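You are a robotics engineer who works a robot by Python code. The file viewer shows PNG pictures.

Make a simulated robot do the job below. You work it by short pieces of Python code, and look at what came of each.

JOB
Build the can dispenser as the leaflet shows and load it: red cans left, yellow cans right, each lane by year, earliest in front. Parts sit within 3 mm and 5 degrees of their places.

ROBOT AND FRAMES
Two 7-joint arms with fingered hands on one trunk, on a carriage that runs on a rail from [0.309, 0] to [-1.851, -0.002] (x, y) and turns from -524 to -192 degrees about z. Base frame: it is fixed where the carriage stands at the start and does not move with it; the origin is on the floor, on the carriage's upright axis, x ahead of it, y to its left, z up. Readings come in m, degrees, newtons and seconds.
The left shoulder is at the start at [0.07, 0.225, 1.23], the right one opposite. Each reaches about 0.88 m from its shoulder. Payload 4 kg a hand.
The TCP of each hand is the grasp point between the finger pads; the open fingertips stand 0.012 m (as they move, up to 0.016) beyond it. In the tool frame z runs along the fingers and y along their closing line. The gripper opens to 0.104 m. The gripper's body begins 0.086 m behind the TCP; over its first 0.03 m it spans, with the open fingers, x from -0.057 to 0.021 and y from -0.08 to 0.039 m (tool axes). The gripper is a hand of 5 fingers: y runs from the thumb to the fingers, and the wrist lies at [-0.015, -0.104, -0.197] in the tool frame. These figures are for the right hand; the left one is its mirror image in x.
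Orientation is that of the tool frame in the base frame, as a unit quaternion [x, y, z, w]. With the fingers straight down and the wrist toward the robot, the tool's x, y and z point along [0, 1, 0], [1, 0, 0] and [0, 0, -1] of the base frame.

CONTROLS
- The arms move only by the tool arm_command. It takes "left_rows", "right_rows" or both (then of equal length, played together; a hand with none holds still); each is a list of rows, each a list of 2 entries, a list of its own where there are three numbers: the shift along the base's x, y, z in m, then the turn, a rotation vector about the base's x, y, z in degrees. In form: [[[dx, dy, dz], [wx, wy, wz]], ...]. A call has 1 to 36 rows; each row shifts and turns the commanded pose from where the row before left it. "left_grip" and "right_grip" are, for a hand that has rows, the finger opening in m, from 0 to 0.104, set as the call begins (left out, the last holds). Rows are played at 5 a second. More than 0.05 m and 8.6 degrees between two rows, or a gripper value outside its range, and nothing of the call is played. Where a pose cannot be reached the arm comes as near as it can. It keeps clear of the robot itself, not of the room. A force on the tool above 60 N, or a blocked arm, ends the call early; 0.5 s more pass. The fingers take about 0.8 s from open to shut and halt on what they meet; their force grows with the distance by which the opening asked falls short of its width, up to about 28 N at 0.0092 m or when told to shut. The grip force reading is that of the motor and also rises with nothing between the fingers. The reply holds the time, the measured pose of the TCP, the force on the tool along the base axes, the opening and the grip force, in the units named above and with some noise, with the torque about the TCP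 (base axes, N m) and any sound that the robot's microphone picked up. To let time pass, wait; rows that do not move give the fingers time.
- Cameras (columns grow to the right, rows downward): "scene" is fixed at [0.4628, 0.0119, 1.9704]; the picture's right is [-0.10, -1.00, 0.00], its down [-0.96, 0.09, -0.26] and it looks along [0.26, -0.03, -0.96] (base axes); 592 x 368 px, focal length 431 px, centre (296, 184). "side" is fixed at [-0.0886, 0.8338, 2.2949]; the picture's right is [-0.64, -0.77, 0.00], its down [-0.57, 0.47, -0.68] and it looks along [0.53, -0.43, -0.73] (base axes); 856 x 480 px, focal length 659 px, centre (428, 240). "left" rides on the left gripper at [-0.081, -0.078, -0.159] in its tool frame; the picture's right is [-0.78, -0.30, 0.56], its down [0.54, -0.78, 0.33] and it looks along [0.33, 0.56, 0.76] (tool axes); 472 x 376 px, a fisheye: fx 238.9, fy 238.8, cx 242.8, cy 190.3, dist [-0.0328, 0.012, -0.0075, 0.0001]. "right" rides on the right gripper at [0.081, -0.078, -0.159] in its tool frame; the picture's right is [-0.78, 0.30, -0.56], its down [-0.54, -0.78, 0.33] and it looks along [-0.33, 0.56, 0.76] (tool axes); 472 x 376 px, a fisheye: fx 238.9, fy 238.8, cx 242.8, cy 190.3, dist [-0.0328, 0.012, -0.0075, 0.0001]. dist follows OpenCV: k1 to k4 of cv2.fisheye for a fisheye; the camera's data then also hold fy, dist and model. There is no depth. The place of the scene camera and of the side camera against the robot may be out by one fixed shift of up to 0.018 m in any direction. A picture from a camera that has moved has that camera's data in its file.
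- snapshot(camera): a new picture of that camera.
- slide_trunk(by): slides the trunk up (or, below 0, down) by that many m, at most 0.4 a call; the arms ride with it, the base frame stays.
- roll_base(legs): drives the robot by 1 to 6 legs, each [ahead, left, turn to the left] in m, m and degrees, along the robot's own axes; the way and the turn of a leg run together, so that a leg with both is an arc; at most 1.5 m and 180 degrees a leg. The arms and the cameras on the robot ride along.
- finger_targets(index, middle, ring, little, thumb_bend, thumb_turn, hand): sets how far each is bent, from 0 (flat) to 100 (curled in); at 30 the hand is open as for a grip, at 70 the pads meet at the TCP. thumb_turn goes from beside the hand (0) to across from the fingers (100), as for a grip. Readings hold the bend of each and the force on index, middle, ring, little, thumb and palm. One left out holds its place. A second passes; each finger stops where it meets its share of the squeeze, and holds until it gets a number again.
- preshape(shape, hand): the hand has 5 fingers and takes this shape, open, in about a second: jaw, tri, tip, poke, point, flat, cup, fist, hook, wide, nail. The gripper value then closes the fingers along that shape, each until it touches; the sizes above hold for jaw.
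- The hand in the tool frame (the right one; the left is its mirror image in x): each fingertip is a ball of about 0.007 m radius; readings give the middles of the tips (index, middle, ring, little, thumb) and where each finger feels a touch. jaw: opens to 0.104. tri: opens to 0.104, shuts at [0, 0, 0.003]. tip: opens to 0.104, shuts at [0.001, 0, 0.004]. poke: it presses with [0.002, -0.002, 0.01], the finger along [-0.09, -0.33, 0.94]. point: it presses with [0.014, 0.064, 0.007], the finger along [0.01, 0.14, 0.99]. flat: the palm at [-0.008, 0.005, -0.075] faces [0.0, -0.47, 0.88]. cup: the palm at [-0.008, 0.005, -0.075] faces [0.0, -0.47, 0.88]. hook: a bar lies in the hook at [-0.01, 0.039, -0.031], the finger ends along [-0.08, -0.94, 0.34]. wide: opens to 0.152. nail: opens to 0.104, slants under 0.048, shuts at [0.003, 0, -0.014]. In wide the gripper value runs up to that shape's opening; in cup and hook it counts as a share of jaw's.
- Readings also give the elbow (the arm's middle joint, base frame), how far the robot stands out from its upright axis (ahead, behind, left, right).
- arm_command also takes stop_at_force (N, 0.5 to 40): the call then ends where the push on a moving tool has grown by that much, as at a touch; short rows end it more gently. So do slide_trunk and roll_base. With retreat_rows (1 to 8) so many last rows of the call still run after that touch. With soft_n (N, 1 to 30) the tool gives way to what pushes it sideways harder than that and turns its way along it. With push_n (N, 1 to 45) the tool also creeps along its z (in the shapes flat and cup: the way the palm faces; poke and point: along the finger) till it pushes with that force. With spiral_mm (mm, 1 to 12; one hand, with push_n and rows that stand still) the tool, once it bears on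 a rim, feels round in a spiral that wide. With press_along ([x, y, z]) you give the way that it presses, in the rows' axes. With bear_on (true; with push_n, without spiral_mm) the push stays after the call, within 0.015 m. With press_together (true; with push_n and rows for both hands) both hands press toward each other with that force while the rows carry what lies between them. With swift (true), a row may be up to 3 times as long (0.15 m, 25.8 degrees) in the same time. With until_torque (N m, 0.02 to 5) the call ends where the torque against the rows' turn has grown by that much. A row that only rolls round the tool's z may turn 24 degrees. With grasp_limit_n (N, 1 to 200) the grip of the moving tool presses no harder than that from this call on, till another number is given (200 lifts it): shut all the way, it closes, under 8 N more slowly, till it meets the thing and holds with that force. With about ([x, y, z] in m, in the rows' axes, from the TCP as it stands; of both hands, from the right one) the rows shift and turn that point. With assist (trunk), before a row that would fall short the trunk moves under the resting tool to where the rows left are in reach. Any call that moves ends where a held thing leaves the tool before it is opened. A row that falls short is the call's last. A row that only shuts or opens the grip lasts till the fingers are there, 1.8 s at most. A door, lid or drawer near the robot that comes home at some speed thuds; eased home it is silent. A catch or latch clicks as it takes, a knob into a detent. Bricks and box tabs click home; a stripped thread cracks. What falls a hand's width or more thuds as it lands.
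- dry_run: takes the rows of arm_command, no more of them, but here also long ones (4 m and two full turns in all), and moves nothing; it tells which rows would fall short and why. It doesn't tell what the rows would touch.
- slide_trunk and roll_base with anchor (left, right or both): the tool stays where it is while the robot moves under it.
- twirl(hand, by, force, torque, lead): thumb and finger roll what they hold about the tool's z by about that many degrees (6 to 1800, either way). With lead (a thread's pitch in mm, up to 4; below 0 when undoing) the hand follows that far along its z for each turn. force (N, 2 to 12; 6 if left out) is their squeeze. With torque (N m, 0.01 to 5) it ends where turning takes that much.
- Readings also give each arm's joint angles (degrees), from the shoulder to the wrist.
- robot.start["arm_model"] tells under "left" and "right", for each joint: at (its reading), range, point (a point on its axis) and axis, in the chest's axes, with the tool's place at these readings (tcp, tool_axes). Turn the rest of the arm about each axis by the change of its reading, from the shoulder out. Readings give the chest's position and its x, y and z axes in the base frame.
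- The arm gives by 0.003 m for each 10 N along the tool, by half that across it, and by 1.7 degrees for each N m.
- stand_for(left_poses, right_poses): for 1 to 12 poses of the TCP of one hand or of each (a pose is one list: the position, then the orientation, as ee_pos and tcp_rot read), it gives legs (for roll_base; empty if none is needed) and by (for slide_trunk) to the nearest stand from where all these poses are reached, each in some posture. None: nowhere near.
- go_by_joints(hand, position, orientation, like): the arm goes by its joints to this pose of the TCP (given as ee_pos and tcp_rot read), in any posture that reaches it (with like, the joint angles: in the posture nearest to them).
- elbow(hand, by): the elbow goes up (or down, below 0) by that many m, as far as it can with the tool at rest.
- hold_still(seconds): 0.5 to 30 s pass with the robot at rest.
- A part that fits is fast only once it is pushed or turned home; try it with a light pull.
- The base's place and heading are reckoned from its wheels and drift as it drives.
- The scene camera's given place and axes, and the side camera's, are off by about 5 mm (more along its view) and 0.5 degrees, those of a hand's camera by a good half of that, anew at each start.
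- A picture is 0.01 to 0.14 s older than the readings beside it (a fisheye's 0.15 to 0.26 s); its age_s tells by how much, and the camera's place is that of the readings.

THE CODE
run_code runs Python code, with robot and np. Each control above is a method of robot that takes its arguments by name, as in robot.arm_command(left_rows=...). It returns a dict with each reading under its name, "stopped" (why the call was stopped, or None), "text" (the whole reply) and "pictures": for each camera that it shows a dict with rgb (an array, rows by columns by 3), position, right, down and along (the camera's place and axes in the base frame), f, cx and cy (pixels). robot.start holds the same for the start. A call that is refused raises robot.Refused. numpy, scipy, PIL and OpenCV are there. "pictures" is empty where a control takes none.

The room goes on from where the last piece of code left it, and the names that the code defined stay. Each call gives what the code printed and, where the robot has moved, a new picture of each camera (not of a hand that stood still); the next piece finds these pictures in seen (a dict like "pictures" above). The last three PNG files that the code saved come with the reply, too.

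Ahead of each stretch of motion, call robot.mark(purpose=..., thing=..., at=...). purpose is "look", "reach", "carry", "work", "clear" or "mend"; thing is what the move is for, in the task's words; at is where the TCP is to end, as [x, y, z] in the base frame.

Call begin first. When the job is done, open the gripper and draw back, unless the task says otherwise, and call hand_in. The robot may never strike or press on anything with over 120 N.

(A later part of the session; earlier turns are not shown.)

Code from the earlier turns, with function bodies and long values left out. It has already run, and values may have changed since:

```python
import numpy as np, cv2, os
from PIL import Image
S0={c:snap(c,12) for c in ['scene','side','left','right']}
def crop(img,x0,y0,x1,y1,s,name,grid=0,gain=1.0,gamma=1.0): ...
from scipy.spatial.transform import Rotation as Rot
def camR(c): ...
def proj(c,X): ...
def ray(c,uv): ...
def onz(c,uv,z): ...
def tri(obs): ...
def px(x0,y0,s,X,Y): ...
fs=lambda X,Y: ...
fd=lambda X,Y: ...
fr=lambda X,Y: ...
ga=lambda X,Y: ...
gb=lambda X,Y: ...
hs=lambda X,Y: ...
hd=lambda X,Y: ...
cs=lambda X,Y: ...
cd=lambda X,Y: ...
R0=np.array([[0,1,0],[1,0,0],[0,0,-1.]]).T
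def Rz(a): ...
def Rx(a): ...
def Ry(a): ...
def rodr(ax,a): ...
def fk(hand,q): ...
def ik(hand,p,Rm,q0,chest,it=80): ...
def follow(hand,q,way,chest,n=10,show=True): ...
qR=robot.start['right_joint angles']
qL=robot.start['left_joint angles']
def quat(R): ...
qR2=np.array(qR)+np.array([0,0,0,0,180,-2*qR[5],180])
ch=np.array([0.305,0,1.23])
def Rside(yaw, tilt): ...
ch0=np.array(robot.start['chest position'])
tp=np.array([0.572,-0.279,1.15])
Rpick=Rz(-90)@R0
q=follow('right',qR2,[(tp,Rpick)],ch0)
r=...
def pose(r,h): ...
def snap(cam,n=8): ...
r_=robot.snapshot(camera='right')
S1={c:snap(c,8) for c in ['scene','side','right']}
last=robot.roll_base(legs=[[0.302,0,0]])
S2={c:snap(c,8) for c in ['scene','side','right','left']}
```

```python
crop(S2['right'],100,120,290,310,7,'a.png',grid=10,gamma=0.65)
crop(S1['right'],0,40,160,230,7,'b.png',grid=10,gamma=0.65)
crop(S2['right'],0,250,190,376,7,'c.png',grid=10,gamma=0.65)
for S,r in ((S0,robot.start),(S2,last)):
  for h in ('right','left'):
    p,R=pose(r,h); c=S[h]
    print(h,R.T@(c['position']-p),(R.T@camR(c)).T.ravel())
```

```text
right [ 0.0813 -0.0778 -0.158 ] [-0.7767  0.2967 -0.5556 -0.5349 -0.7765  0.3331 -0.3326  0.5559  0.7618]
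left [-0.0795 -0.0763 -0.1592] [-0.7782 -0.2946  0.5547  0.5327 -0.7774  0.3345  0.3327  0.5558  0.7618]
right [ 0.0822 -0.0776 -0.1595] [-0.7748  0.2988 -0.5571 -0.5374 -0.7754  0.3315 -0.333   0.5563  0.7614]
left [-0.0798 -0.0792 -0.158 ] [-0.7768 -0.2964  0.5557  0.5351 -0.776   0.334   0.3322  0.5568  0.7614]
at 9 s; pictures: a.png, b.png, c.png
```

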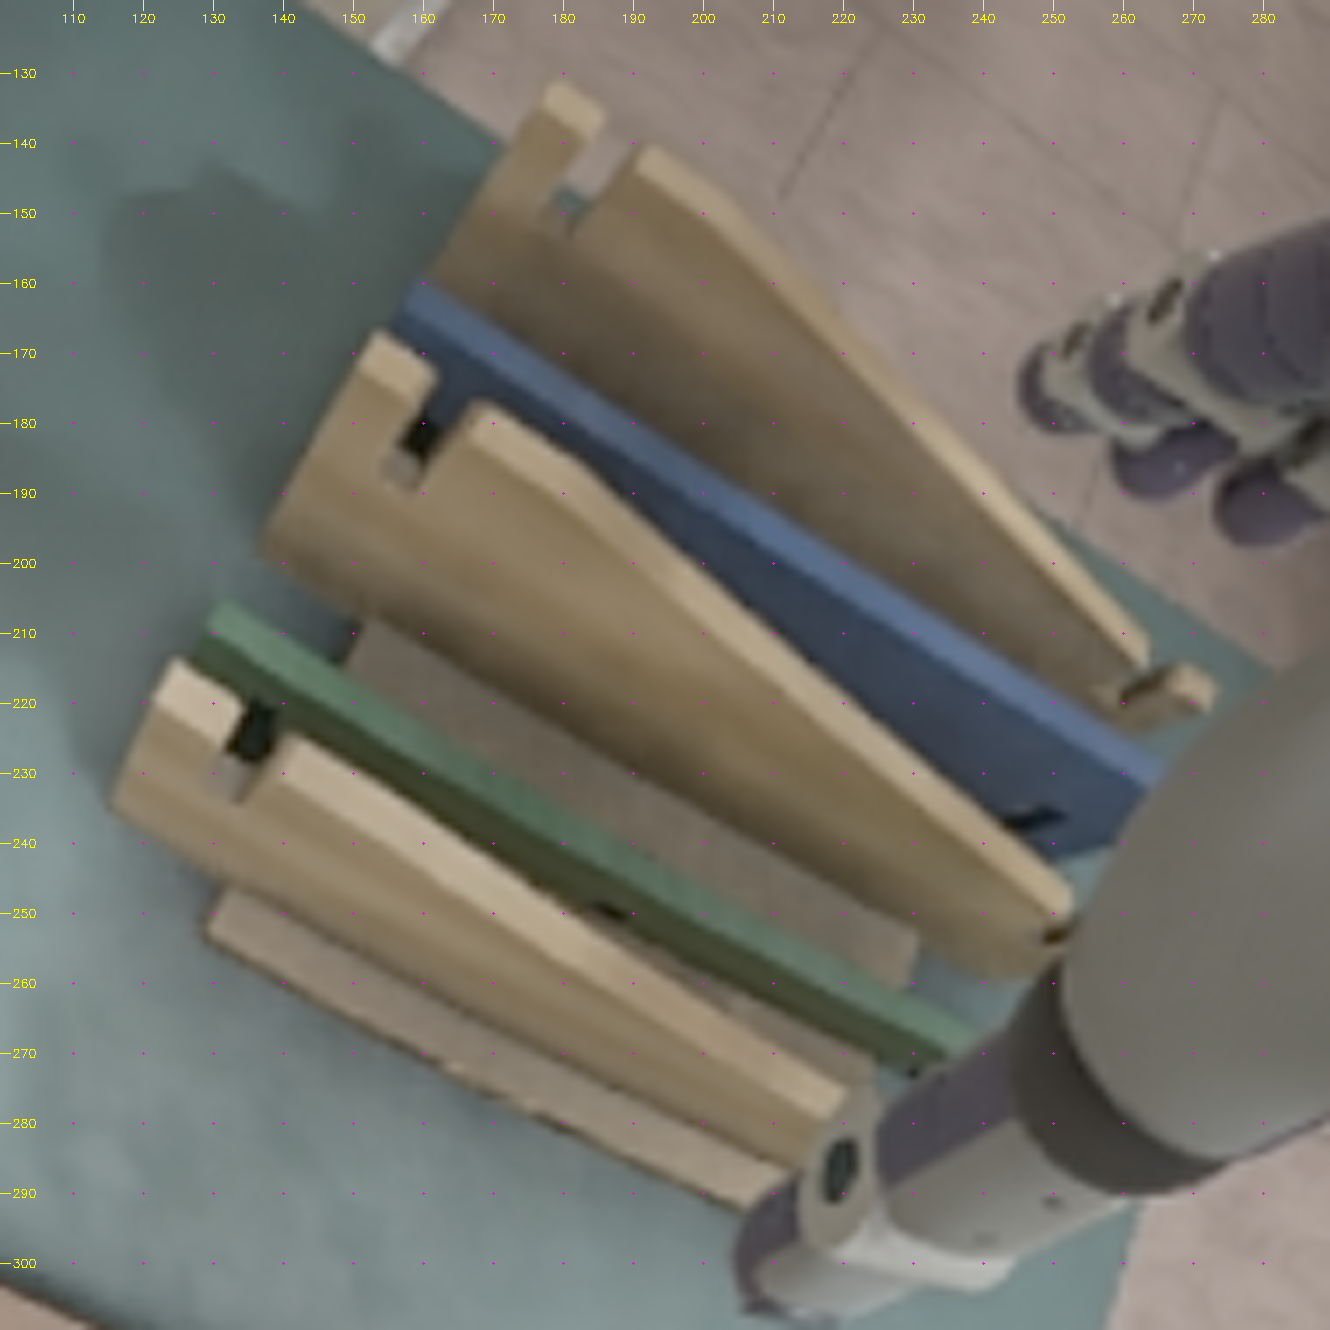

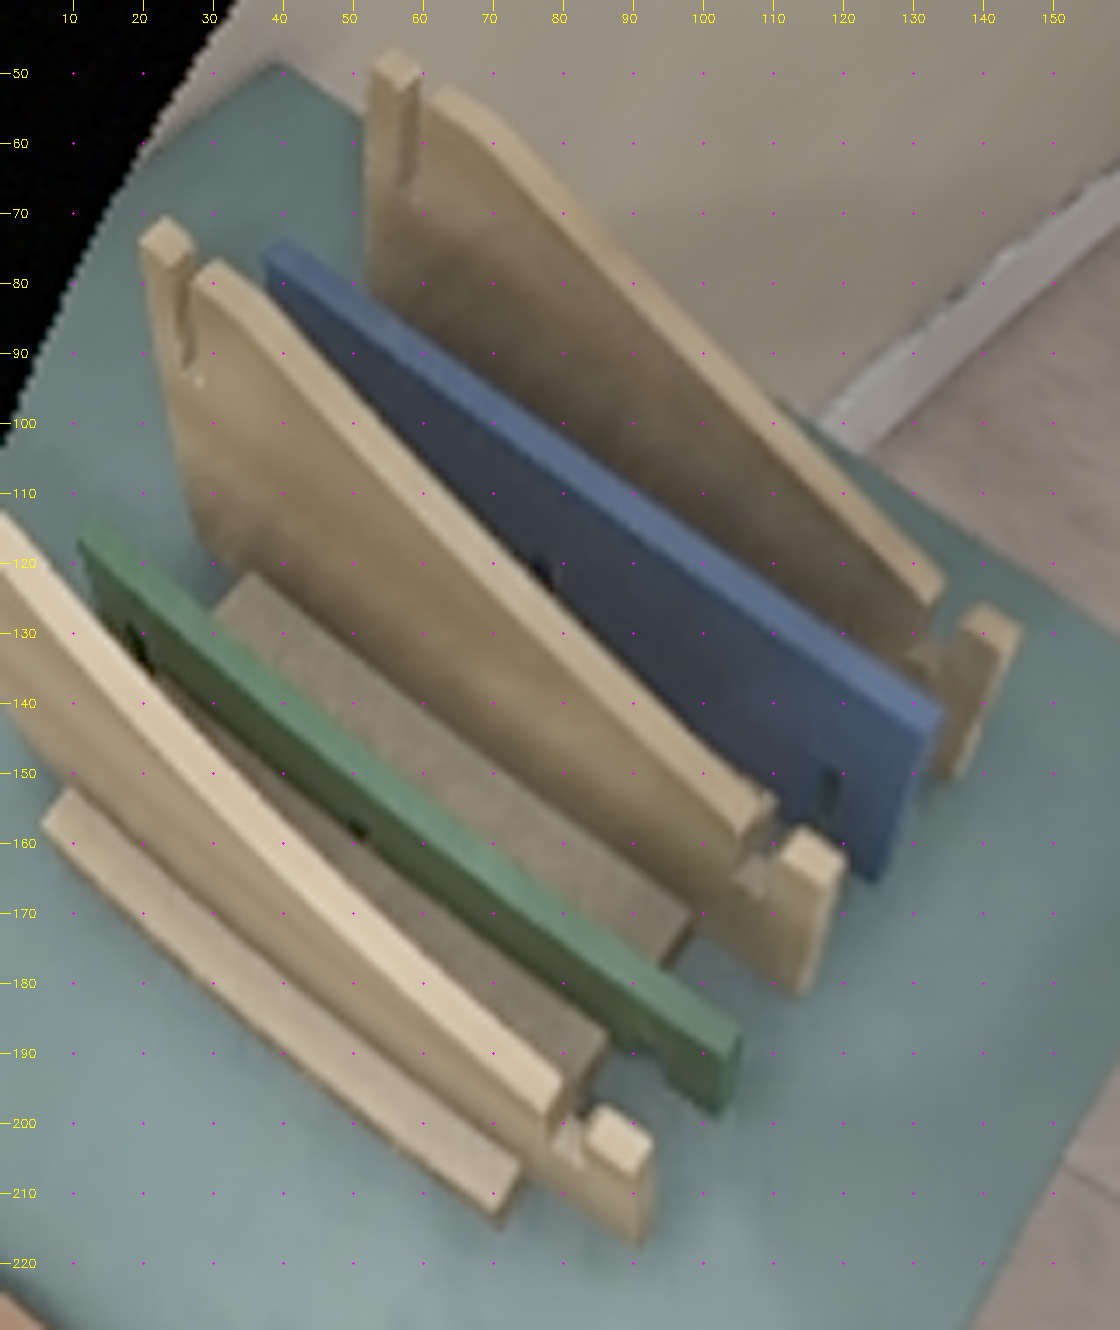

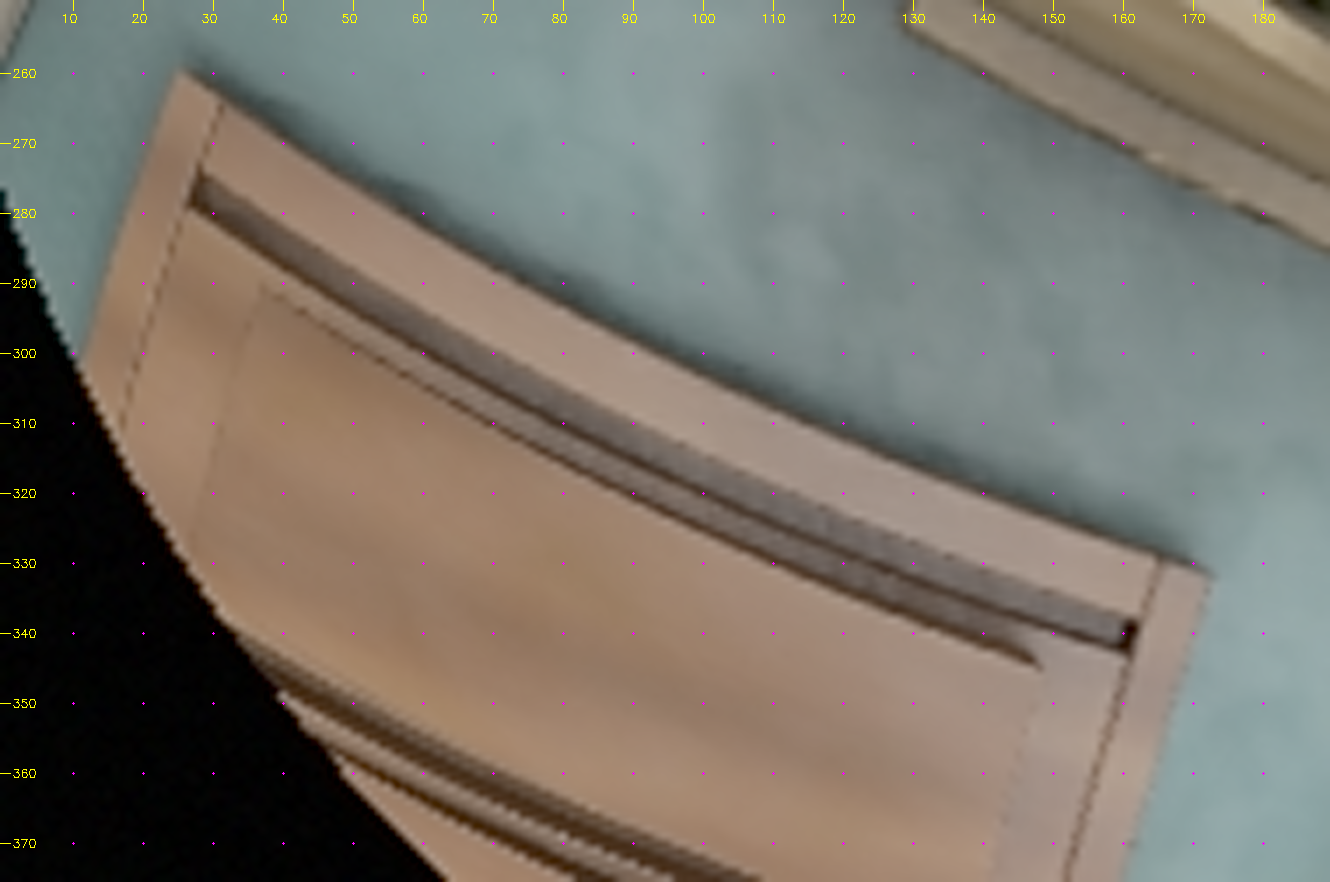

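```python
src=r'''
from scipy.ndimage import map_coordinates, gaussian_filter
def RV(v): return Rot.from_rotvec(np.radians(v)).as_matrix()
def prism(prof,t):
    # profile in (s,h), extruded along local y; local axes: x=s, y=thickness, z=h
    prof=np.array(prof,float); n=len(prof)
    A=np.c_[prof[:,0],np.full(n,t/2),prof[:,1]]; B=A*[1,-1,1]
    E=[(A[i],A[(i+1)%n]) for i in range(n)]+[(B[i],B[(i+1)%n]) for i in range(n)]+[(A[i],B[i]) for i in range(n)]
    return np.array(E),prof,t
def div_geo(p):
    L=p['DL']/2; H=p['DH']; h=p['Dh']; w=p['SW']/2; sb=L-p['SB']; sf=-L+p['SF']; k=L-p['DK']; k2=-L+p['DK2']
    return prism([(-L,0),(L,0),(L,H),(sb+w,H),(sb+w,H-p['SBd']),(sb-w,H-p['SBd']),(sb-w,H),(k,H),(k2,h),(sf+w,h),(sf+w,h-p['SFd']),(sf-w,h-p['SFd']),(sf-w,h),(-L,h)],p['T'])
def bar_geo(p,n):
    L=p[n+'L']/2; H=p[n+'H']; d=p[n+'d']; w=p['SW']/2; pr=[(-L,0)]
    for c in (-p['pitch'],0,p['pitch']): pr+=[(c-w,0),(c-w,d),(c+w,d),(c+w,0)]
    return prism(pr+[(L,0),(L,H),(-L,H)],p['T'])
def rect(x0,x1,y0,y1,z):
    c=[(x0,y0,z),(x1,y0,z),(x1,y1,z),(x0,y1,z)]; return [(c[i],c[(i+1)%4]) for i in range(4)]
def base_geo(p):
    L=p['BL']/2; W=p['BW']/2; E=rect(-L,L,-W,W,0); g=p['GL']/2; w=p['GW']/2
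    for c in (-p['pitch'],0,p['pitch']): E+=rect(-g,g,c-w,c+w,0)
    for c in (-p['pitch']/2,p['pitch']/2):
        a=c-p['RW']/2; b=c+p['RW']/2; u0=p['Ru0']; u1=p['Ru1']; h=p['Rh']
        E+=[((u0,a,h),(u0,b,h)),((u0,a,h),(u1,a,0)),((u0,b,h),(u1,b,0))]
    E+=[((-L,-W,-p['BT']),(-L,W,-p['BT'])),((-L,W,-p['BT']),(L,W,-p['BT']))]
    return np.array(E,float),None,None
def geo(kind,p):
    return {'div':div_geo,'base':base_geo}[kind](p) if kind in('div','base') else bar_geo(p,kind)
def opose(o,p):
    n=o['name']; return o['p0']+np.array([p[n+'.x'],p[n+'.y'],p[n+'.z']]), RV([p[n+'.rx'],p[n+'.ry'],p[n+'.rz']])@o['R0']
def inpoly(P,prof):
    x,y=P[...,0],P[...,1]; ins=np.zeros(x.shape,bool); n=len(prof)
    for i in range(n):
        (x1,y1),(x2,y2)=prof[i],prof[(i+1)%n]
        if y1!=y2: ins^=((y1>y)!=(y2>y))&(x<(x2-x1)*(y-y1)/(y2-y1)+x1)
    return ins
def solids(objs,p):
    out=[]
    for o in objs:
        t,R=opose(o,p)
        if o['kind']=='base':
            L=p['BL']/2; out.append((t,R,np.array([(-L,-p['BT']),(L,-p['BT']),(L,-2e-4),(-L,-2e-4)]),p['BW']))
            for c in (-p['pitch']/2,p['pitch']/2): out.append((t+R@[0,c,0],R,np.array([(p['Ru0'],0),(p['Ru1'],0),(p['Ru0'],p['Rh'])]),p['RW']))
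        else:
            _,prof,T=geo(o['kind'],p); out.append((t,R,prof,T))
    return out+EXTRA
def visible(X,C,sol):
    vis=np.ones(len(X),bool); D=C-X; D/=np.linalg.norm(D,axis=1)[:,None]
    for t,R,prof,T in sol:
        x=(X-t)@R; d=D@R; dy=np.where(np.abs(d[:,1])<1e-6,1e-6,d[:,1]); T2=T/2-5e-5
        a=(-T2-x[:,1])/dy; b=(T2-x[:,1])/dy; lo=np.maximum(np.minimum(a,b),0.0012); hi=np.minimum(np.maximum(a,b),0.3)
        ok=(hi>lo)&vis
        if not ok.any(): continue
        s=lo[ok,None]+(hi-lo)[ok,None]*np.linspace(0,1,24)**2
        Q=x[ok,None,:]+s[...,None]*d[ok,None,:]
        hit=inpoly(Q[...,[0,2]],prof).any(1); vis[np.where(ok)[0][hit]]=False
    return vis
def cam_of(v,p):
    c=v['c']; n=c['cam']; R=camR(c); pos=np.array(c['position'],float)
    g=lambda k:np.array([p[k+'.x'],p[k+'.y'],p[k+'.z']]); gr=lambda k:RV([p[k+'.rx'],p[k+'.ry'],p[k+'.rz']])
    if n in('scene','side'): pos=pos+g(n)+g('shift'); R=R@gr(n)
    else:
        pos=pos+R@g(n); R=R@gr(n)
        if v.get('pre'): pos=gr('pre')@pos+g('pre'); R=gr('pre')@R
        k=v['name']; pos=pos+g(k); R=gr(k)@R
    o=dict(c); o['position']=pos; o['right'],o['down'],o['along']=R.T; return o
def add6(n,st,sr):
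    st=np.broadcast_to(st,3); sr=np.broadcast_to(sr,3)
    for k,s in zip(('x','y','z','rx','ry','rz'),list(st)+list(sr)): PAR[n+'.'+k]=0.; PRI[n+'.'+k]=(0.,float(s))
def mkobj(name,kind,p0,R,st=0.01,sr=3):
    add6(name,st,sr); return dict(name=name,kind=kind,p0=np.array(p0,float),R0=np.array(R,float))
def mkview(name,c,objs,pre=False,mask=None,w=1.0,only=None):
    if c['cam'] in('left','right'): add6(name,0.0004,0.06)
    im=np.sqrt(c['avg']/255.)
    m=np.ones(im.shape[:2],np.uint8)
    if c.get('model')=='fisheye':
        yy,xx=np.mgrid[:m.shape[0],:m.shape[1]]; m[np.hypot(xx-c['cx'],yy-c['cy'])>248]=0
    for poly in (mask or []): cv2.fillPoly(m,[np.array(poly,np.int32)],0)
    m[:3]=0; m[-3:]=0; m[:,:3]=0; m[:,-3:]=0
    return dict(name=name,c=c,objs=objs,pre=pre,im=im,mask=m,w=w,only=only)
def samples(v,p,step=3.0):
    c=cam_of(v,p); sol=solids(v['objs'],p); out=[]
    for o in v['objs']:
        E=geo(o['kind'],p)[0]; t,R=opose(o,p); Ew=E@R.T+t; ei=[]; tt=[]
        for i,(a,b) in enumerate(Ew):
            l=np.linalg.norm(np.diff(proj(c,[a,b]),axis=0))
            if l<3.5: continue
            n=max(1,int((l-3)/step)); m=min(0.5,2.0/l); ei+=[i]*n; tt+=list(np.linspace(m,1-m,n)) if n>1 else [0.5]
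        if not ei: continue
        ei=np.array(ei); tt=np.array(tt); X=Ew[ei,0]+(Ew[ei,1]-Ew[ei,0])*tt[:,None]; dX=Ew[ei,1]-Ew[ei,0]; dX/=np.linalg.norm(dX,axis=1)[:,None]
        uv=proj(c,X); tg=proj(c,X+1e-4*dX)-uv; tg/=np.linalg.norm(tg,axis=1)[:,None]
        H,W=v['mask'].shape; ok=(uv[:,0]>1)&(uv[:,0]<W-2)&(uv[:,1]>1)&(uv[:,1]<H-2)
        ok[ok]=v['mask'][uv[ok,1].round().astype(int),uv[ok,0].round().astype(int)]>0
        ok&=visible(X,c['position'],sol)
        if ok.any(): out.append(dict(o=o,ei=ei[ok],t=tt[ok],uv=uv[ok],tg=tg[ok]))
    return out
def measure(v,p,rng=2.5,thr=0.012):
    S=samples(v,p); s=np.arange(-rng-1,rng+1.01,0.25); out=[]
    for m in S:
        if v['only'] and m['o']['name'] not in v['only']: continue
        uv,tg=m['uv'],m['tg']; n=np.c_[-tg[:,1],tg[:,0]]
        G=uv[:,None,None,:]+s[None,:,None,None]*n[:,None,None,:]+np.array([-1.2,-0.4,0.4,1.2])[None,None,:,None]*tg[:,None,None,:]
        pr=np.stack([cv2.remap(v['im'][...,k].astype(np.float32),G[...,0].reshape(len(uv),-1).astype(np.float32),G[...,1].reshape(len(uv),-1).astype(np.float32),cv2.INTER_CUBIC).reshape(len(uv),len(s),4).mean(2) for k in range(3)],-1)
        g=np.linalg.norm(pr[:,4:]-pr[:,:-4],axis=2)/np.sqrt(3); ss=s[2:-2]
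        pk=(g[:,1:-1]>=g[:,:-2])&(g[:,1:-1]>g[:,2:])&(g[:,1:-1]>thr)
        score=np.where(pk,np.sqrt(g[:,1:-1])*np.exp(-0.5*(ss[1:-1]/(0.55*rng))**2),0); j=score.argmax(1)+1; ok=score.max(1)>0; i=np.arange(len(uv))
        a,b,c_=g[i,j-1],g[i,j],g[i,j+1]; off=ss[j]+0.25*0.5*(a-c_)/np.minimum(a-2*b+c_,-1e-9)
        if ok.any(): out.append(dict(o=m['o'],ei=m['ei'][ok],t=m['t'][ok],n=n[ok],m=(uv+off[:,None]*n)[ok],w=np.minimum(b[ok]/0.05,1)**0.7))
    return out
def resid_view(v,M,p,cache):
    c=cam_of(v,p); r=[]
    for m in M:
        o=m['o']
        if o['name'] not in cache:
            t,R=opose(o,p); cache[o['name']]=geo(o['kind'],p)[0]@R.T+t
        Ew=cache[o['name']]; X=Ew[m['ei'],0]+(Ew[m['ei'],1]-Ew[m['ei'],0])*m['t'][:,None]
        r.append(((proj(c,X)-m['m'])*m['n']).sum(1))
    return np.concatenate(r) if r else np.zeros(0)
def fit(views,free,rngs=(3,2.5,2,1.5),pts=None,sig=1.0,verbose=True):
    keys=[k for k in PAR if any(k==f or k.startswith(f+'.') for f in free)]
    mu=np.array([PRI[k][0] for k in keys]); sg=np.array([PRI[k][1] for k in keys])
    for rng in rngs:
        Ms=[measure(v,PAR,rng) for v in views] if rng else [[] for v in views]
        w=np.concatenate([np.zeros(0)]+[m['w']*v['w'] for v,M in zip(views,Ms) for m in M])/sig
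        def f(x):
            p=dict(PAR); p.update(zip(keys,x)); cache={}
            r=[resid_view(v,M,p,cache) for v,M in zip(views,Ms)]
            return np.concatenate(r),(pts(p) if pts else np.zeros(0))
        x=np.array([PAR[k] for k in keys])
        for it in range(2):
            r,rp=f(x); J=[]; Jp=[]
            for i in range(len(x)):
                d=np.zeros(len(x)); d[i]=sg[i]*1e-3; r2,rp2=f(x+d); J.append((r2-r)*1e3); Jp.append((rp2-rp)*1e3)
            J=np.array(J).T; Jp=np.array(Jp).T; z=(x-mu)/sg; dz=np.zeros(len(x))
            for k in range(6):
                ww=w/np.sqrt(1+((r+J@dz)/(0.25*max(rng,1.2)))**2)
                A=(J*ww[:,None]**2).T@J+Jp.T@Jp+np.eye(len(x)); dz=-np.linalg.solve(A,(J*ww[:,None]**2).T@r+Jp.T@rp+z)
            x=x+dz*sg
        PAR.update(zip(keys,x))
    cov=np.linalg.inv(A); SD.update(zip(keys,np.sqrt(np.diag(cov))*sg))
    if verbose:
        for v,M in zip(views,Ms):
            r=resid_view(v,M,PAR,{}); print(v['name'],len(r),'med|r| %.2f'%(np.median(np.abs(r)) if len(r) else 0),end='; ')
        print()
def show(v,x0,y0,x1,y1,s,name=None,gamma=0.7):
    big=crop(v['c'],x0,y0,x1,y1,s,None,gamma=gamma)
    for m in samples(v,PAR,step=1.5):
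        for u in m['uv']: cv2.circle(big,(int((u[0]-x0+0.5)*s),int((u[1]-y0+0.5)*s)),1,(255,0,0),-1)
    if name: Image.fromarray(big).save(name)
    return big
def rep(o):
    t,R=opose(o,PAR); n=o['name']
    print(n,t.round(4),'ypr',Rot.from_matrix(R).as_euler('ZYX',degrees=True).round(2),'sd mm',[round(SD.get(n+'.'+k,0)*1e3,2) for k in 'xyz'],'deg',[round(SD.get(n+'.r'+k,0),2) for k in 'xyz'])
'''
exec(src)
PAR={};PRI={};SD={};EXTRA=[]
dims=dict(DL=0.252,DH=0.124,Dh=0.070,SW=0.0105,SB=0.0225,SF=0.02,DK=0.05,DK2=0.027,SBd=0.043,SFd=0.024,T=0.009,gL=0.25,gH=0.048,gd=0.024,bL=0.25,bH=0.086,bd=0.043,pitch=0.103,BL=0.283,BW=0.253,BT=0.018,GL=0.254,GW=0.0105,RW=0.081,Ru0=-0.101,Ru1=0.101,Rh=0.021)
for k,v in dims.items(): PAR[k]=v; PRI[k]=(v,0.004 if v>0.015 else 0.0015)
add6('shift',0.009,1e-6); add6('scene',0.004,0.4); add6('side',0.004,0.4); add6('right',0.002,0.25); add6('left',0.002,0.25); add6('pre',[0.003,0.001,0.0003],[0.03,0.03,0.2])
base=mkobj('base','base',[0.954,-0.027,0.881],Rz(4.2),0.02,[0.02,0.02,2])
d1=mkobj('d1','div',[0.859,-0.278,0.862],Rz(0.2),0.02,[2,0.3,1]); d2=mkobj('d2','div',[0.859,-0.359,0.862],Rz(0.2),0.02,[2,0.3,1]); d3=mkobj('d3','div',[0.86,-0.44,0.862],Rz(0.2),0.02,[2,0.3,1])
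gr=mkobj('gr','g',[0.859,-0.3185,0.862],Rz(0.2),0.02,[2,0.3,1]); bl=mkobj('bl','b',[0.859,-0.3995,0.862],Rz(0.2),0.02,[2,0.3,1])
EXTRA[:]=[(np.array([0.859,-0.359,0.86]),np.eye(3),np.array([(-0.091,-0.01),(0.091,-0.01),(0.091,0.018),(-0.091,0.018)]),0.206)]
ALL=[base,d1,d2,d3,gr,bl]
HR=[[(244,165),(300,143),(325,143),(472,230),(472,376),(350,376),(355,320),(322,268),(262,292),(245,305),(212,312),(202,298),(215,280),(244,265),(250,245),(290,208),(255,194),(243,180)]]
HL=[[(246,165),(195,143),(165,143),(0,235),(0,376),(125,376),(140,320),(175,268),(225,292),(280,312),(286,295),(245,262),(232,240),(195,206),(245,190)]]
V=[mkview('sc0',S0['scene'],ALL,mask=[[(385,176),(425,176),(440,200),(385,200)]],w=0.7),
mkview('sc2',S2['scene'],ALL,mask=[[(375,60),(400,60),(400,92),(375,92)],[(400,60),(480,60),(480,118),(430,85)]],w=0.7,only=['d1','d2','d3','gr','bl']),
mkview('sd1',S1['side'],ALL,mask=[[(570,130),(640,130),(640,215),(574,215)]],w=0.7),
mkview('r0',S0['right'],ALL,pre=True,mask=HR),mkview('r1',S1['right'],ALL,pre=True,mask=HR),mkview('r2',S2['right'],ALL,mask=HR),
mkview('l0',S0['left'],ALL,pre=True,mask=HL,w=0.6,only=['base']),mkview('l2',S2['left'],ALL,mask=HL,w=0.6,only=['base'])]
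VN={v['name']:v for v in V}
# hand-picked corner points for the start
k2=lambda X,Y:px(100,120,7,X,Y); k1=lambda X,Y:px(0,40,7,X,Y); k3=lambda X,Y:px(0,250,7,X,Y)
def LP(o,f): return lambda p:(lambda t,R:t+R@np.array(f(p)))(*opose(o,p))
bt=lambda p:[p['DL']/2,0,p['DH']]; ft=lambda p:[-p['DL']/2,0,p['Dh']]; fb=lambda p:[-p['DL']/2,p['T']/2,0]; bb=lambda p:[p['DL']/2,p['T']/2,0]
cor=lambda a,b:(lambda p:[a*p['BL']/2,b*p['BW']/2,0])
OBS=[('sc0',LP(base,cor(-1,1)),fs(221,1045)),('sc0',LP(base,cor(-1,-1)),fs(1060,912)),('sc0',LP(base,cor(1,-1)),fs(885,72)),('sc0',LP(base,cor(1,1)),fs(93,190)),
('sd1',LP(base,cor(-1,1)),fd(643,903)),('sd1',LP(base,cor(-1,-1)),fd(1197,492)),('sd1',LP(base,cor(1,-1)),fd(607,72)),
('r0',LP(base,cor(-1,1)),fr(80,412)),('r0',LP(base,cor(-1,-1)),fr(645,750)),('r0',LP(base,cor(1,-1)),fr(862,343)),('r0',LP(base,cor(1,1)),fr(450,85)),
('r2',LP(base,cor(1,-1)),k3(178,69)),('r2',LP(base,cor(-1,-1)),k3(1213,573)),
('l2',LP(base,cor(1,1)),(313.5,104)),('l2',LP(base,cor(1,-1)),(382.5,52)),('l2',LP(base,cor(-1,1)),(392.5,188)),
('sc0',LP(d1,bt),hs(226,160)),('sd1',LP(d1,bt),hd(148,298)),('r0',LP(d1,bt),fr(1168,520)),('r2',LP(d1,bt),k2(163,680)),('r2',LP(d1,bb),k2(110,805)),('r1',LP(d1,ft),k1(646,1155)),('r1',LP(d1,fb),k1(638,1247)),('sd1',LP(d1,fb),hd(634,976)),('sd1',LP(d1,ft),hd(676,822)),('r0',LP(d1,ft),fr(899,1088)),
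('sc0',LP(d2,bt),hs(510,134)),('sd1',LP(d2,bt),hd(323,200)),('r2',LP(d2,bt),k2(368,347)),('r2',LP(d2,bb),k2(256,550)),('r1',LP(d2,bt),k1(153,225)),('r1',LP(d2,ft),k1(836,866)),('r1',LP(d2,fb),k1(798,997)),('sc0',LP(d2,ft),hs(613,1046)),('sd1',LP(d2,ft),hd(847,709)),
('sc0',LP(d3,bt),hs(790,111)),('sd1',LP(d3,bt),hd(487,109)),('r2',LP(d3,bt),k2(550,90)),('r1',LP(d3,bt),k1(385,55)),('r1',LP(d3,ft),k1(1014,634)),('r1',LP(d3,fb),k1(947,783)),('sc0',LP(d3,fb),hs(787,1089)),
('r1',LP(gr,lambda p:[-p['gL']/2,0,p['gH']]),k1(736,1040)),('r1',LP(gr,lambda p:[p['gL']/2,0,p['gH']]),k1(86,522)),('r2',LP(gr,lambda p:[p['gL']/2,0,p['gH']]),k2(214,613)),('sd1',LP(gr,lambda p:[-p['gL']/2,0,p['gH']]),hd(748,810)),
('r1',LP(bl,lambda p:[-p['bL']/2,0,p['bH']]),k1(936,720)),('r1',LP(bl,lambda p:[p['bL']/2,0,p['bH']]),k1(274,247)),('r2',LP(bl,lambda p:[p['bL']/2,0,p['bH']]),k2(410,293)),('sd1',LP(bl,lambda p:[-p['bL']/2,0,p['bH']]),hd(930,628)),('sc0',LP(bl,lambda p:[-p['bL']/2,0,p['bH']]),hs(770,1022))]
def ptres(p):
    C={n:cam_of(v,p) for n,v in VN.items()}
    return np.concatenate([(proj(C[n],f(p))[0]-uv)/0.6 for n,f,uv in OBS])
FREE=list(dims)+['shift','scene','side','right','left','pre']+[o['name'] for o in ALL]+['r0','r1','r2','l0','l2']
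import time; t0=time.time()
fit(V,FREE,rngs=(0,),pts=ptres,verbose=False); print(np.abs(ptres(PAR)*0.6).round(1))
fit(V,FREE,rngs=(2.5,2,1.5),pts=ptres); print(time.time()-t0)
for o in ALL: rep(o)
print({k:(round(PAR[k]*1e3,1),round(SD[k]*1e3,2)) for k in dims})
for n in ['shift','scene','side','right','left','pre','r0','r1','r2','l0','l2']: print(n,[round(PAR[n+'.'+k]*1e3,1) for k in 'xyz'],[round(PAR[n+'.r'+k],2) for k in 'xyz'])
show(VN['r2'],0,120,290,376,5,'a.png'); show(VN['r1'],0,40,160,300,5,'b.png'); show(VN['sc0'],230,55,480,195,6,'c.png')
```

```text
[0.1 0.2 0.1 0.3 0.1 0.2 0.  0.2 0.  0.4 0.3 0.3 0.  0.2 0.3 0.2 0.  0.4 0.4 0.  0.1 0.3 0.2 0.1 0.4 0.2 0.2 0.8 0.2 0.6 0.  1.2 0.3 0.  0.1 0.  0.3
 0.5 0.3 0.1 0.2 0.2 0.4 0.3 0.4 0.2 0.3 0.2 0.2 0.3 0.3 0.3 0.1 0.  0.2 0.1 0.2 0.2 0.2 0.  0.1 0.2 0.  0.2 0.1 0.2 0.1 0.1 0.2 0.2 0.3 0.  0.  0.1
 0.3 0.4 0.4 0.1 0.1 0.4 0.3 0.1 0.2 0.2 0.2 0.1 0.1 0.  0.  0.  0.2 0.2 0.2 0.2 0.  0.1 0.  0.1 0.4 0.  0.1 0.2]
sc0 862 med|r| 0.17; sc2 414 med|r| 0.16; sd1 635 med|r| 0.12; r0 554 med|r| 0.16; r1 632 med|r| 0.12; r2 793 med|r| 0.14; l0 277 med|r| 0.24; l2 485 med|r| 0.33; 
28.70132040977478
base [ 0.9389 -0.0303  0.8959] ypr [ 3.81  0.   -0.  ] sd mm [np.float64(1.0), np.float64(0.93), np.float64(2.08)] deg [np.float64(0.02), np.float64(0.02), np.float64(0.14)]
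d1 [ 0.8427 -0.279   0.8829] ypr [ 0.02 -0.01 -0.1 ] sd mm [np.float64(0.96), np.float64(0.84), np.float64(2.52)] deg [np.float64(0.23), np.float64(0.23), np.float64(0.17)]
d2 [ 0.843  -0.3613  0.8829] ypr [-0.1  -0.04 -1.16] sd mm [np.float64(0.98), np.float64(1.06), np.float64(2.57)] deg [np.float64(0.33), np.float64(0.23), np.float64(0.2)]
d3 [ 0.8431 -0.4386  0.8813] ypr [0.33 0.03 0.96] sd mm [np.float64(1.04), np.float64(1.53), np.float64(2.55)] deg [np.float64(0.74), np.float64(0.25), np.float64(0.3)]
gr [ 0.8428 -0.3208  0.8819] ypr [ 0.09  0.01 -2.15] sd mm [np.float64(0.99), np.float64(1.03), np.float64(2.91)] deg [np.float64(0.74), np.float64(0.27), np.float64(0.18)]
bl [ 0.8429 -0.4001  0.8787] ypr [ 0.12  0.01 -0.29] sd mm [np.float64(1.04), np.float64(1.46), np.float64(3.26)] deg [np.float64(0.79), np.float64(0.25), np.float64(0.22)]
{'DL': (np.float64(250.9), np.float64(0.91)), 'DH': (np.float64(122.1), np.float64(1.53)), 'Dh': (np.float64(68.1), np.float64(1.27)), 'SW': (np.float64(10.1), np.float64(0.5)), 'SB': (np.float64(20.7), np.float64(0.45)), 'SF': (np.float64(19.3), np.float64(0.53)), 'DK': (np.float64(49.3), np.float64(1.75)), 'DK2': (np.float64(25.3), np.float64(1.16)), 'SBd': (np.float64(40.8), np.float64(1.62)), 'SFd': (np.float64(25.4), np.float64(1.52)), 'T': (np.float64(9.4), np.float64(0.14)), 'gL': (np.float64(250.5), np.float64(1.19)), 'gH': (np.float64(47.0), np.float64(2.06)), 'gd': (np.float64(21.6), np.float64(2.9)), 'bL': (np.float64(250.5), np.float64(1.16)), 'bH': (np.float64(85.0), np.float64(2.45)), 'bd': (np.float64(43.8), np.float64(2.46)), 'pitch': (np.float64(102.3), np.float64(0.34)), 'BL': (np.float64(280.0), np.float64(0.94)), 'BW': (np.float64(249.7), np.float64(0.8)), 'BT': (np.float64(19.8), np.float64(0.67)), 'GL': (np.float64(251.9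), np.float64(1.66)), 'GW': (np.float64(10.3), np.float64(0.26)), 'RW': (np.float64(80.8), np.float64(0.48)), 'Ru0': (np.float64(-101.3), np.float64(0.73)), 'Ru1': (np.float64(102.2), np.float64(3.81)), 'Rh': (np.float64(23.7), np.float64(0.88))}
shift [np.float64(-4.9), np.float64(1.5), np.float64(9.5)] [np.float64(0.0), np.float64(0.0), np.float64(0.0)]
scene [np.float64(-1.1), np.float64(0.9), np.float64(1.4)] [np.float64(-0.44), np.float64(0.38), np.float64(0.04)]
side [np.float64(0.1), np.float64(-0.6), np.float64(0.4)] [np.float64(0.03), np.float64(0.26), np.float64(-0.0)]
right [np.float64(-3.1), np.float64(2.4), np.float64(0.1)] [np.float64(-0.12), np.float64(0.07), np.float64(0.08)]
left [np.float64(-1.4), np.float64(1.2), np.float64(-0.9)] [np.float64(-0.14), np.float64(-0.07), np.float64(-0.01)]
pre [np.float64(1.7), np.float64(-0.3), np.float64(-0.2)] [np.float64(0.02), np.float64(0.03), np.float64(0.04)]
r0 [np.float64(-0.1), np.float64(-0.1), np.float64(0.2)] [np.float64(-0.01), np.float64(-0.01), np.float64(-0.03)]
r1 [np.float64(0.3), np.float64(-0.0), np.float64(-0.3)] [np.float64(0.02), np.float64(-0.01), np.float64(0.01)]
r2 [np.float64(-0.1), np.float64(0.1), np.float64(0.0)] [np.float64(-0.01), np.float64(0.01), np.float64(0.01)]
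l0 [np.float64(-0.2), np.float64(0.1), np.float64(-0.2)] [np.float64(0.04), np.float64(0.08), np.float64(0.01)]
l2 [np.float64(0.1), np.float64(-0.0), np.float64(0.3)] [np.float64(-0.03), np.float64(-0.07), np.float64(-0.0)]
at 9 s; pictures: a.png, b.png, c.png
```

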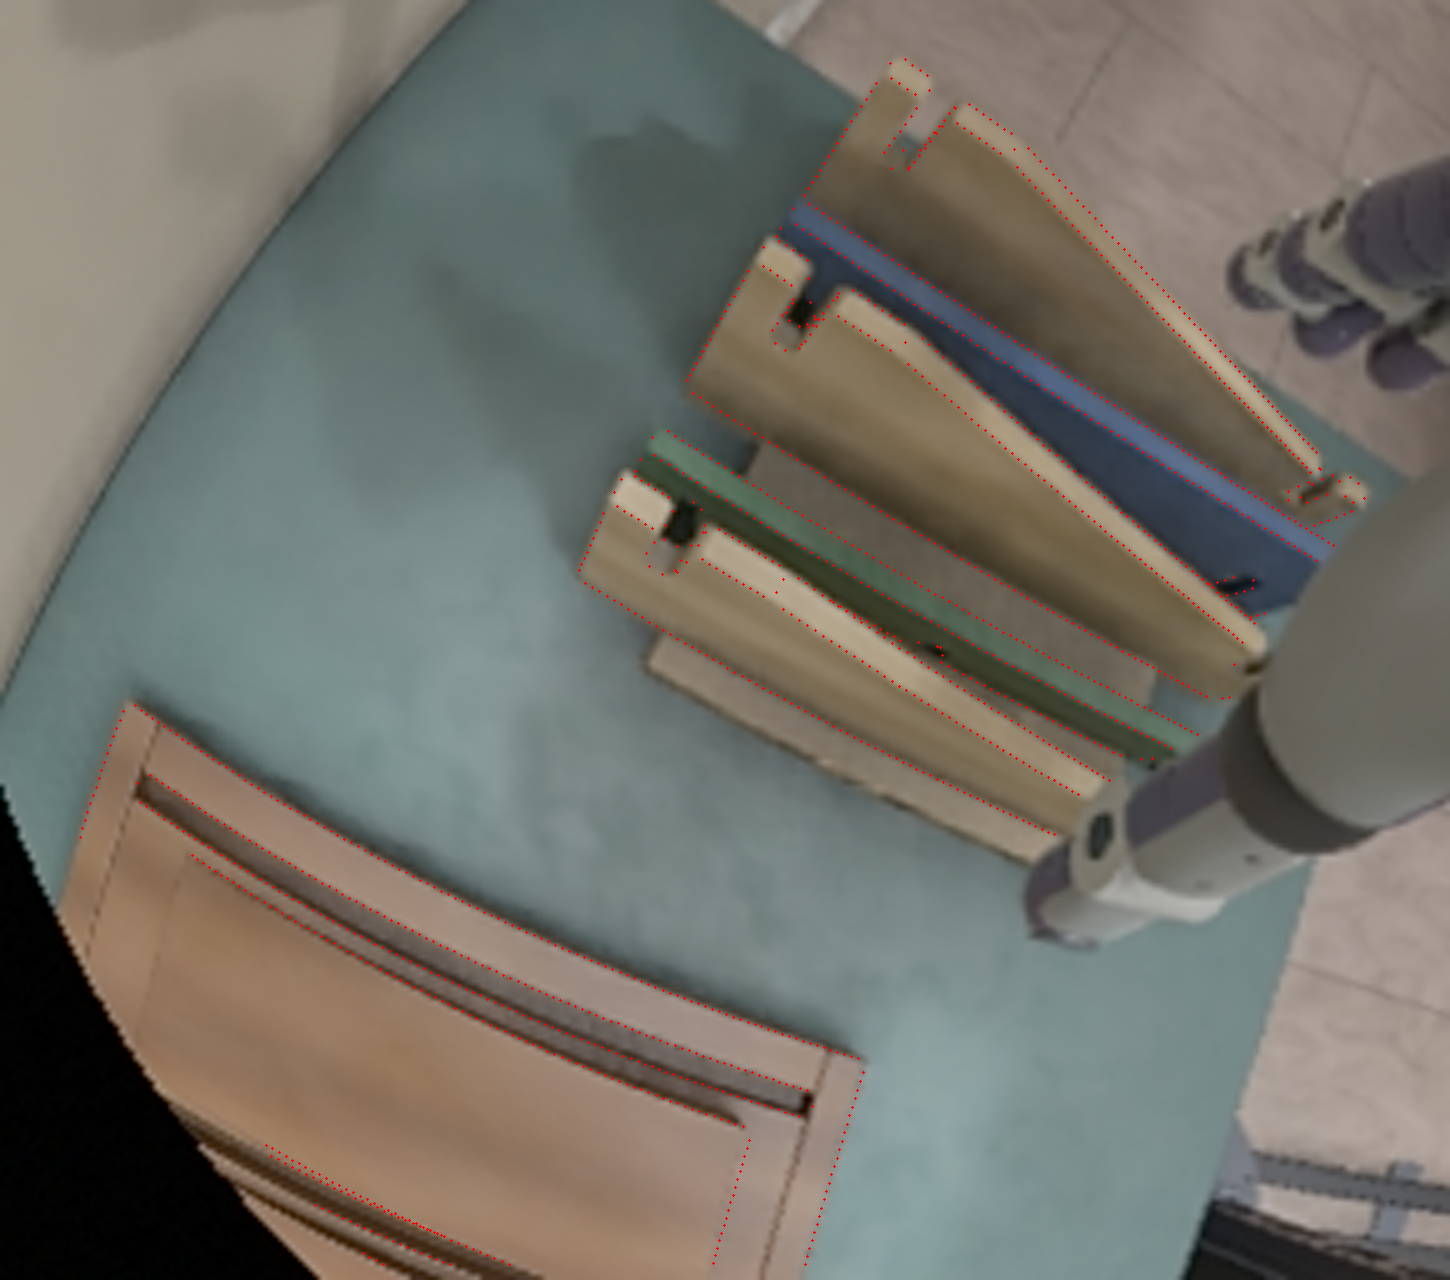

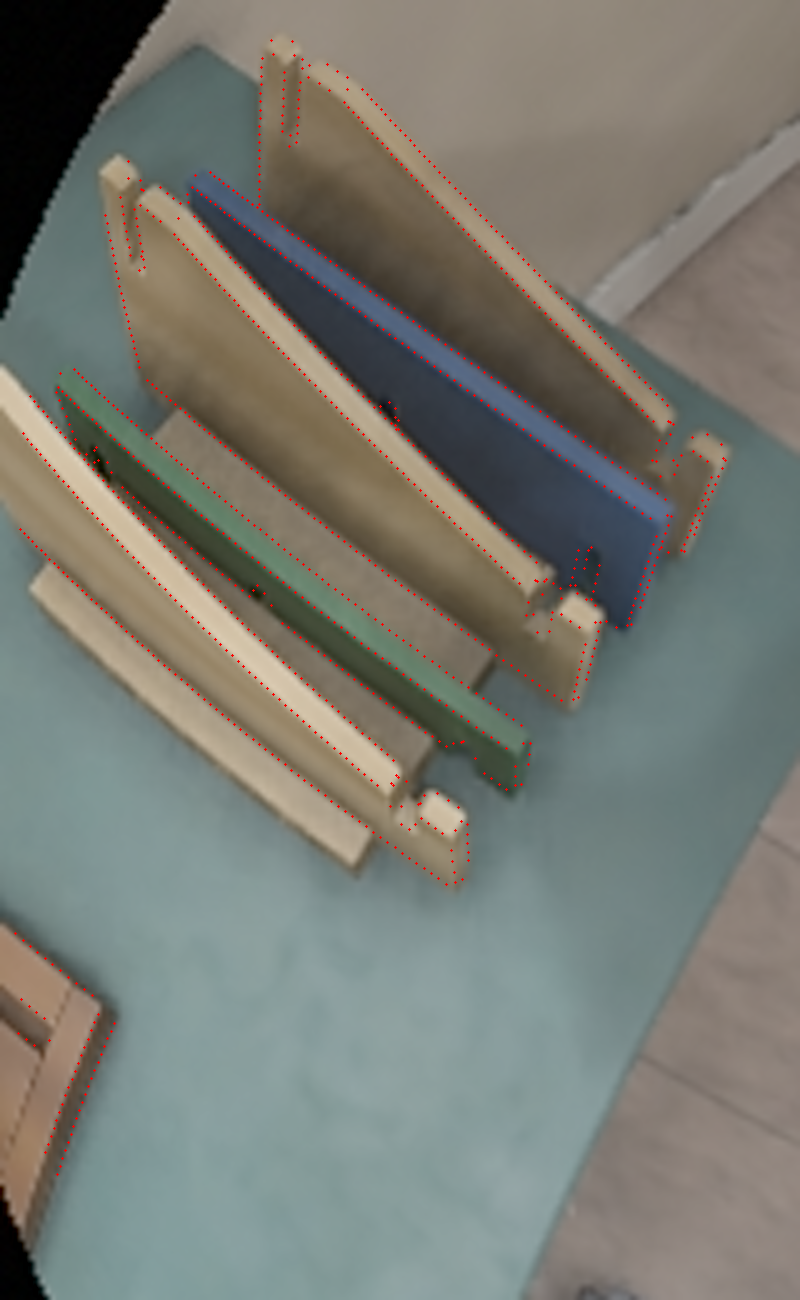

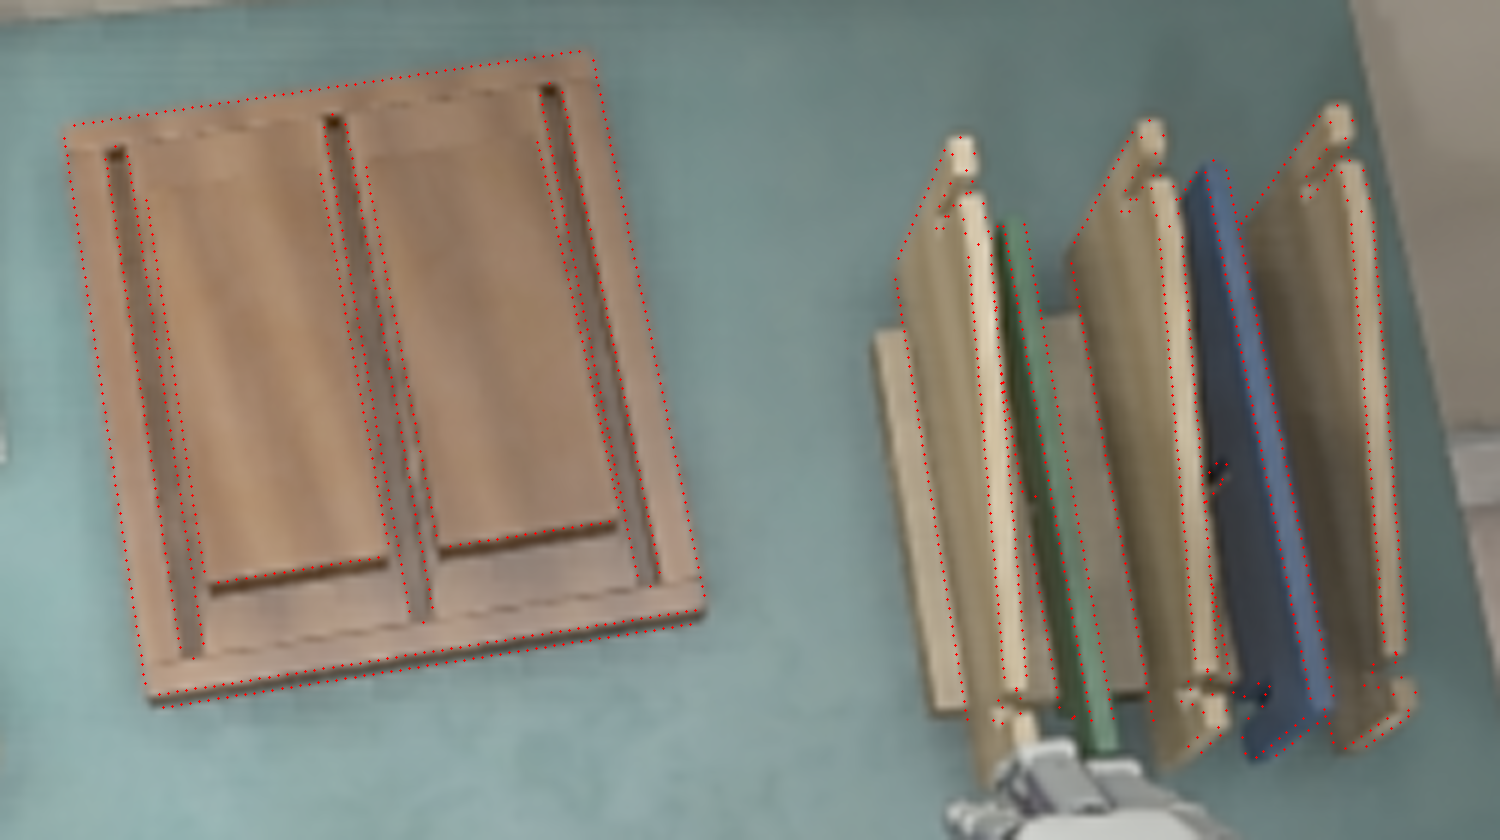

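```python
src2=r'''
from scipy.spatial.transform import Slerp
def ortho(R):
    U,_,Vt=np.linalg.svd(R); return U@Vt
MOUNT={'right':(np.array([0.0812,-0.078,-0.159]),ortho(np.array([[-0.7764,0.2972,-0.5558],[-0.5353,-0.7763,0.3330],[-0.3327,0.5560,0.7617]]).T)),
       'left':(np.array([-0.0812,-0.078,-0.159]),ortho(np.array([[-0.7764,-0.2972,0.5558],[0.5353,-0.7763,0.3330],[0.3327,0.5560,0.7617]]).T))}
def tcp_from_cam(c,h):
    m,Rm=MOUNT[h]; R=camR(c)@Rm.T; return np.array(c['position'])-R@m,R
def now(h):
    return tcp_from_cam(robot.snapshot(camera=h)['pictures'][h],h)
def plan(start,way,v=0.035,w=7.0,blend=0.03,ramp=2.0):
    # way: list of (p,R); returns poses along a rounded path with eased ends
    P=[np.array(start[0],float)]+[np.array(a,float) for a,b in way]; Rs=Rot.from_matrix([start[1]]+[b for a,b in way])
    seg=[max(np.linalg.norm(P[i+1]-P[i])/v,np.degrees((Rs[i+1]*Rs[i].inv()).magnitude())/w,1e-3) for i in range(len(way))]
    T=np.r_[0,np.cumsum(seg)]; tot=T[-1]; sl=Slerp(T,Rs); P=np.array(P)
    n=max(1,int(np.ceil(tot+min(ramp,tot)))); win=max(n-tot,1e-3)
    out=[]
    for k in range(1,n+1):
        ts=np.clip(k-np.linspace(0,win,15),0,tot) if k<n else np.array([tot])
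        out.append((np.array([np.interp(ts,T,P[:,j]).mean() for j in range(3)]),sl(ts).mean().as_matrix()))
    return out
def torows(start,poses):
    rows=[]; p,R=start
    for q,S in poses:
        rows.append([(q-p).round(5).tolist(),np.degrees(Rot.from_matrix(S@R.T).as_rotvec()).round(3).tolist()]); p,R=q,S
    return rows
def brief(r,h):
    print(h,'stop:',r['stopped'],'| t',r['clock'],'F',r[h+'_contact_force'],'M',r[h+'_moment'],'w',r[h+'_gripper_width'],'gf',r[h+'_grasp_force'],'ff',r[h+'_finger forces'],'q',r[h+'_joint angles'])
    extra=[l for l in r['text'].split('\n') if not l.startswith(('left_','right_','clock','trunk travel','robot x','stands out','chest'))]
    if extra: print('   ',extra)
    p,R=now(h); print('   tcp',p.round(4),'rot vs down (zyx)',Rot.from_matrix(R@R0.T).as_euler('ZYX',degrees=True).round(2))
def move(h,way,grip=None,v=0.035,w=7.0,ramp=2.0,start=None,dry=False,hold=0,**kw):
    global last
    st=start or now(h); rows=torows(st,plan(st,way,v,w,ramp=ramp))+[[[0,0,0],[0,0,0]]]*hold
    if dry:
        for_dry=rows[:36]; print(len(rows),robot.dry_run(**{h+'_rows':for_dry})['text']); return
    assert len(rows)<=36,len(rows)
    a={h+'_rows':rows}; 
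    if grip is not None: a[h+'_grip']=grip
    last=robot.arm_command(**a,**kw); brief(last,h); return last
def still(h,n=2,grip=None,**kw):
    global last
    a={h+'_rows':[[[0,0,0],[0,0,0]]]*n}
    if grip is not None: a[h+'_grip']=grip
    last=robot.arm_command(**a,**kw); brief(last,h); return last
'''
exec(src2)
prof=div_geo(PAR)[1]; x_,y_=prof.T; cr=x_*np.roll(y_,-1)-np.roll(x_,-1)*y_; A_=cr.sum()/2
print('COM',((x_+np.roll(x_,-1))*cr).sum()/6/A_,((y_+np.roll(y_,-1))*cr).sum()/6/A_,A_)
print(now('right'))
G1=np.array([0.8427+0.019,-0.279,0.961])
move('right',[(G1+[0,0,0.06],Rpick),(G1,Rpick)],dry=True)
robot.mark(purpose='reach',thing='first divider',at=G1.tolist())
move('right',[(G1+[0,0,0.07],Rpick),(G1,Rpick)],grip=0.03,v=0.028)
S3={c:snap(c,6) for c in ['scene','side','right']}
print(last['right_fingertips'])
crop(S3['side'],460,100,620,250,8,'a.png',gamma=0.8)
```

```text
COM 0.014062183113347388 0.0498591306197762 0.023832880190133396
(array([ 0.8781, -0.2802,  1.1489]), array([[ 1.    , -0.0001, -0.0039],
       [-0.0001, -1.    ,  0.0025],
       [-0.0039, -0.0025, -1.    ]]))
8 every row is in reach
right fingertips at the last pose, as now bent (base frame): [[0.865, -0.338, 0.959], [0.848, -0.339, 0.958], [0.831, -0.34, 0.962], [0.816, -0.337, 0.981], [0.859, -0.221, 0.96]]
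right stop: None | t 11.4 F [0.4, -0.3, -0.2] M [0.02, 0.03, -0.04] w 0.0306 gf 0.0 ff [0.0, 0.0, 0.0, 0.1, 0.1, 0.1] q [107.0, 32.3, -126.7, 94.2, 83.1, -93.3, 148.2]
    ["right joints allow a turn about the tool's z of: [40.0, -110.0]"]
   tcp [ 0.8604 -0.2781  0.9629] rot vs down (zyx) [-90.1    0.08  -0.21]
[[0.0067, 0.0219, 0.004], [-0.0109, 0.0218, 0.004], [-0.0268, 0.0233, 0.0001], [-0.0424, 0.025, -0.012], [-0.0005, -0.0229, 0.0037]]
at 11 s; pictures: scene, right, side, a.png
```

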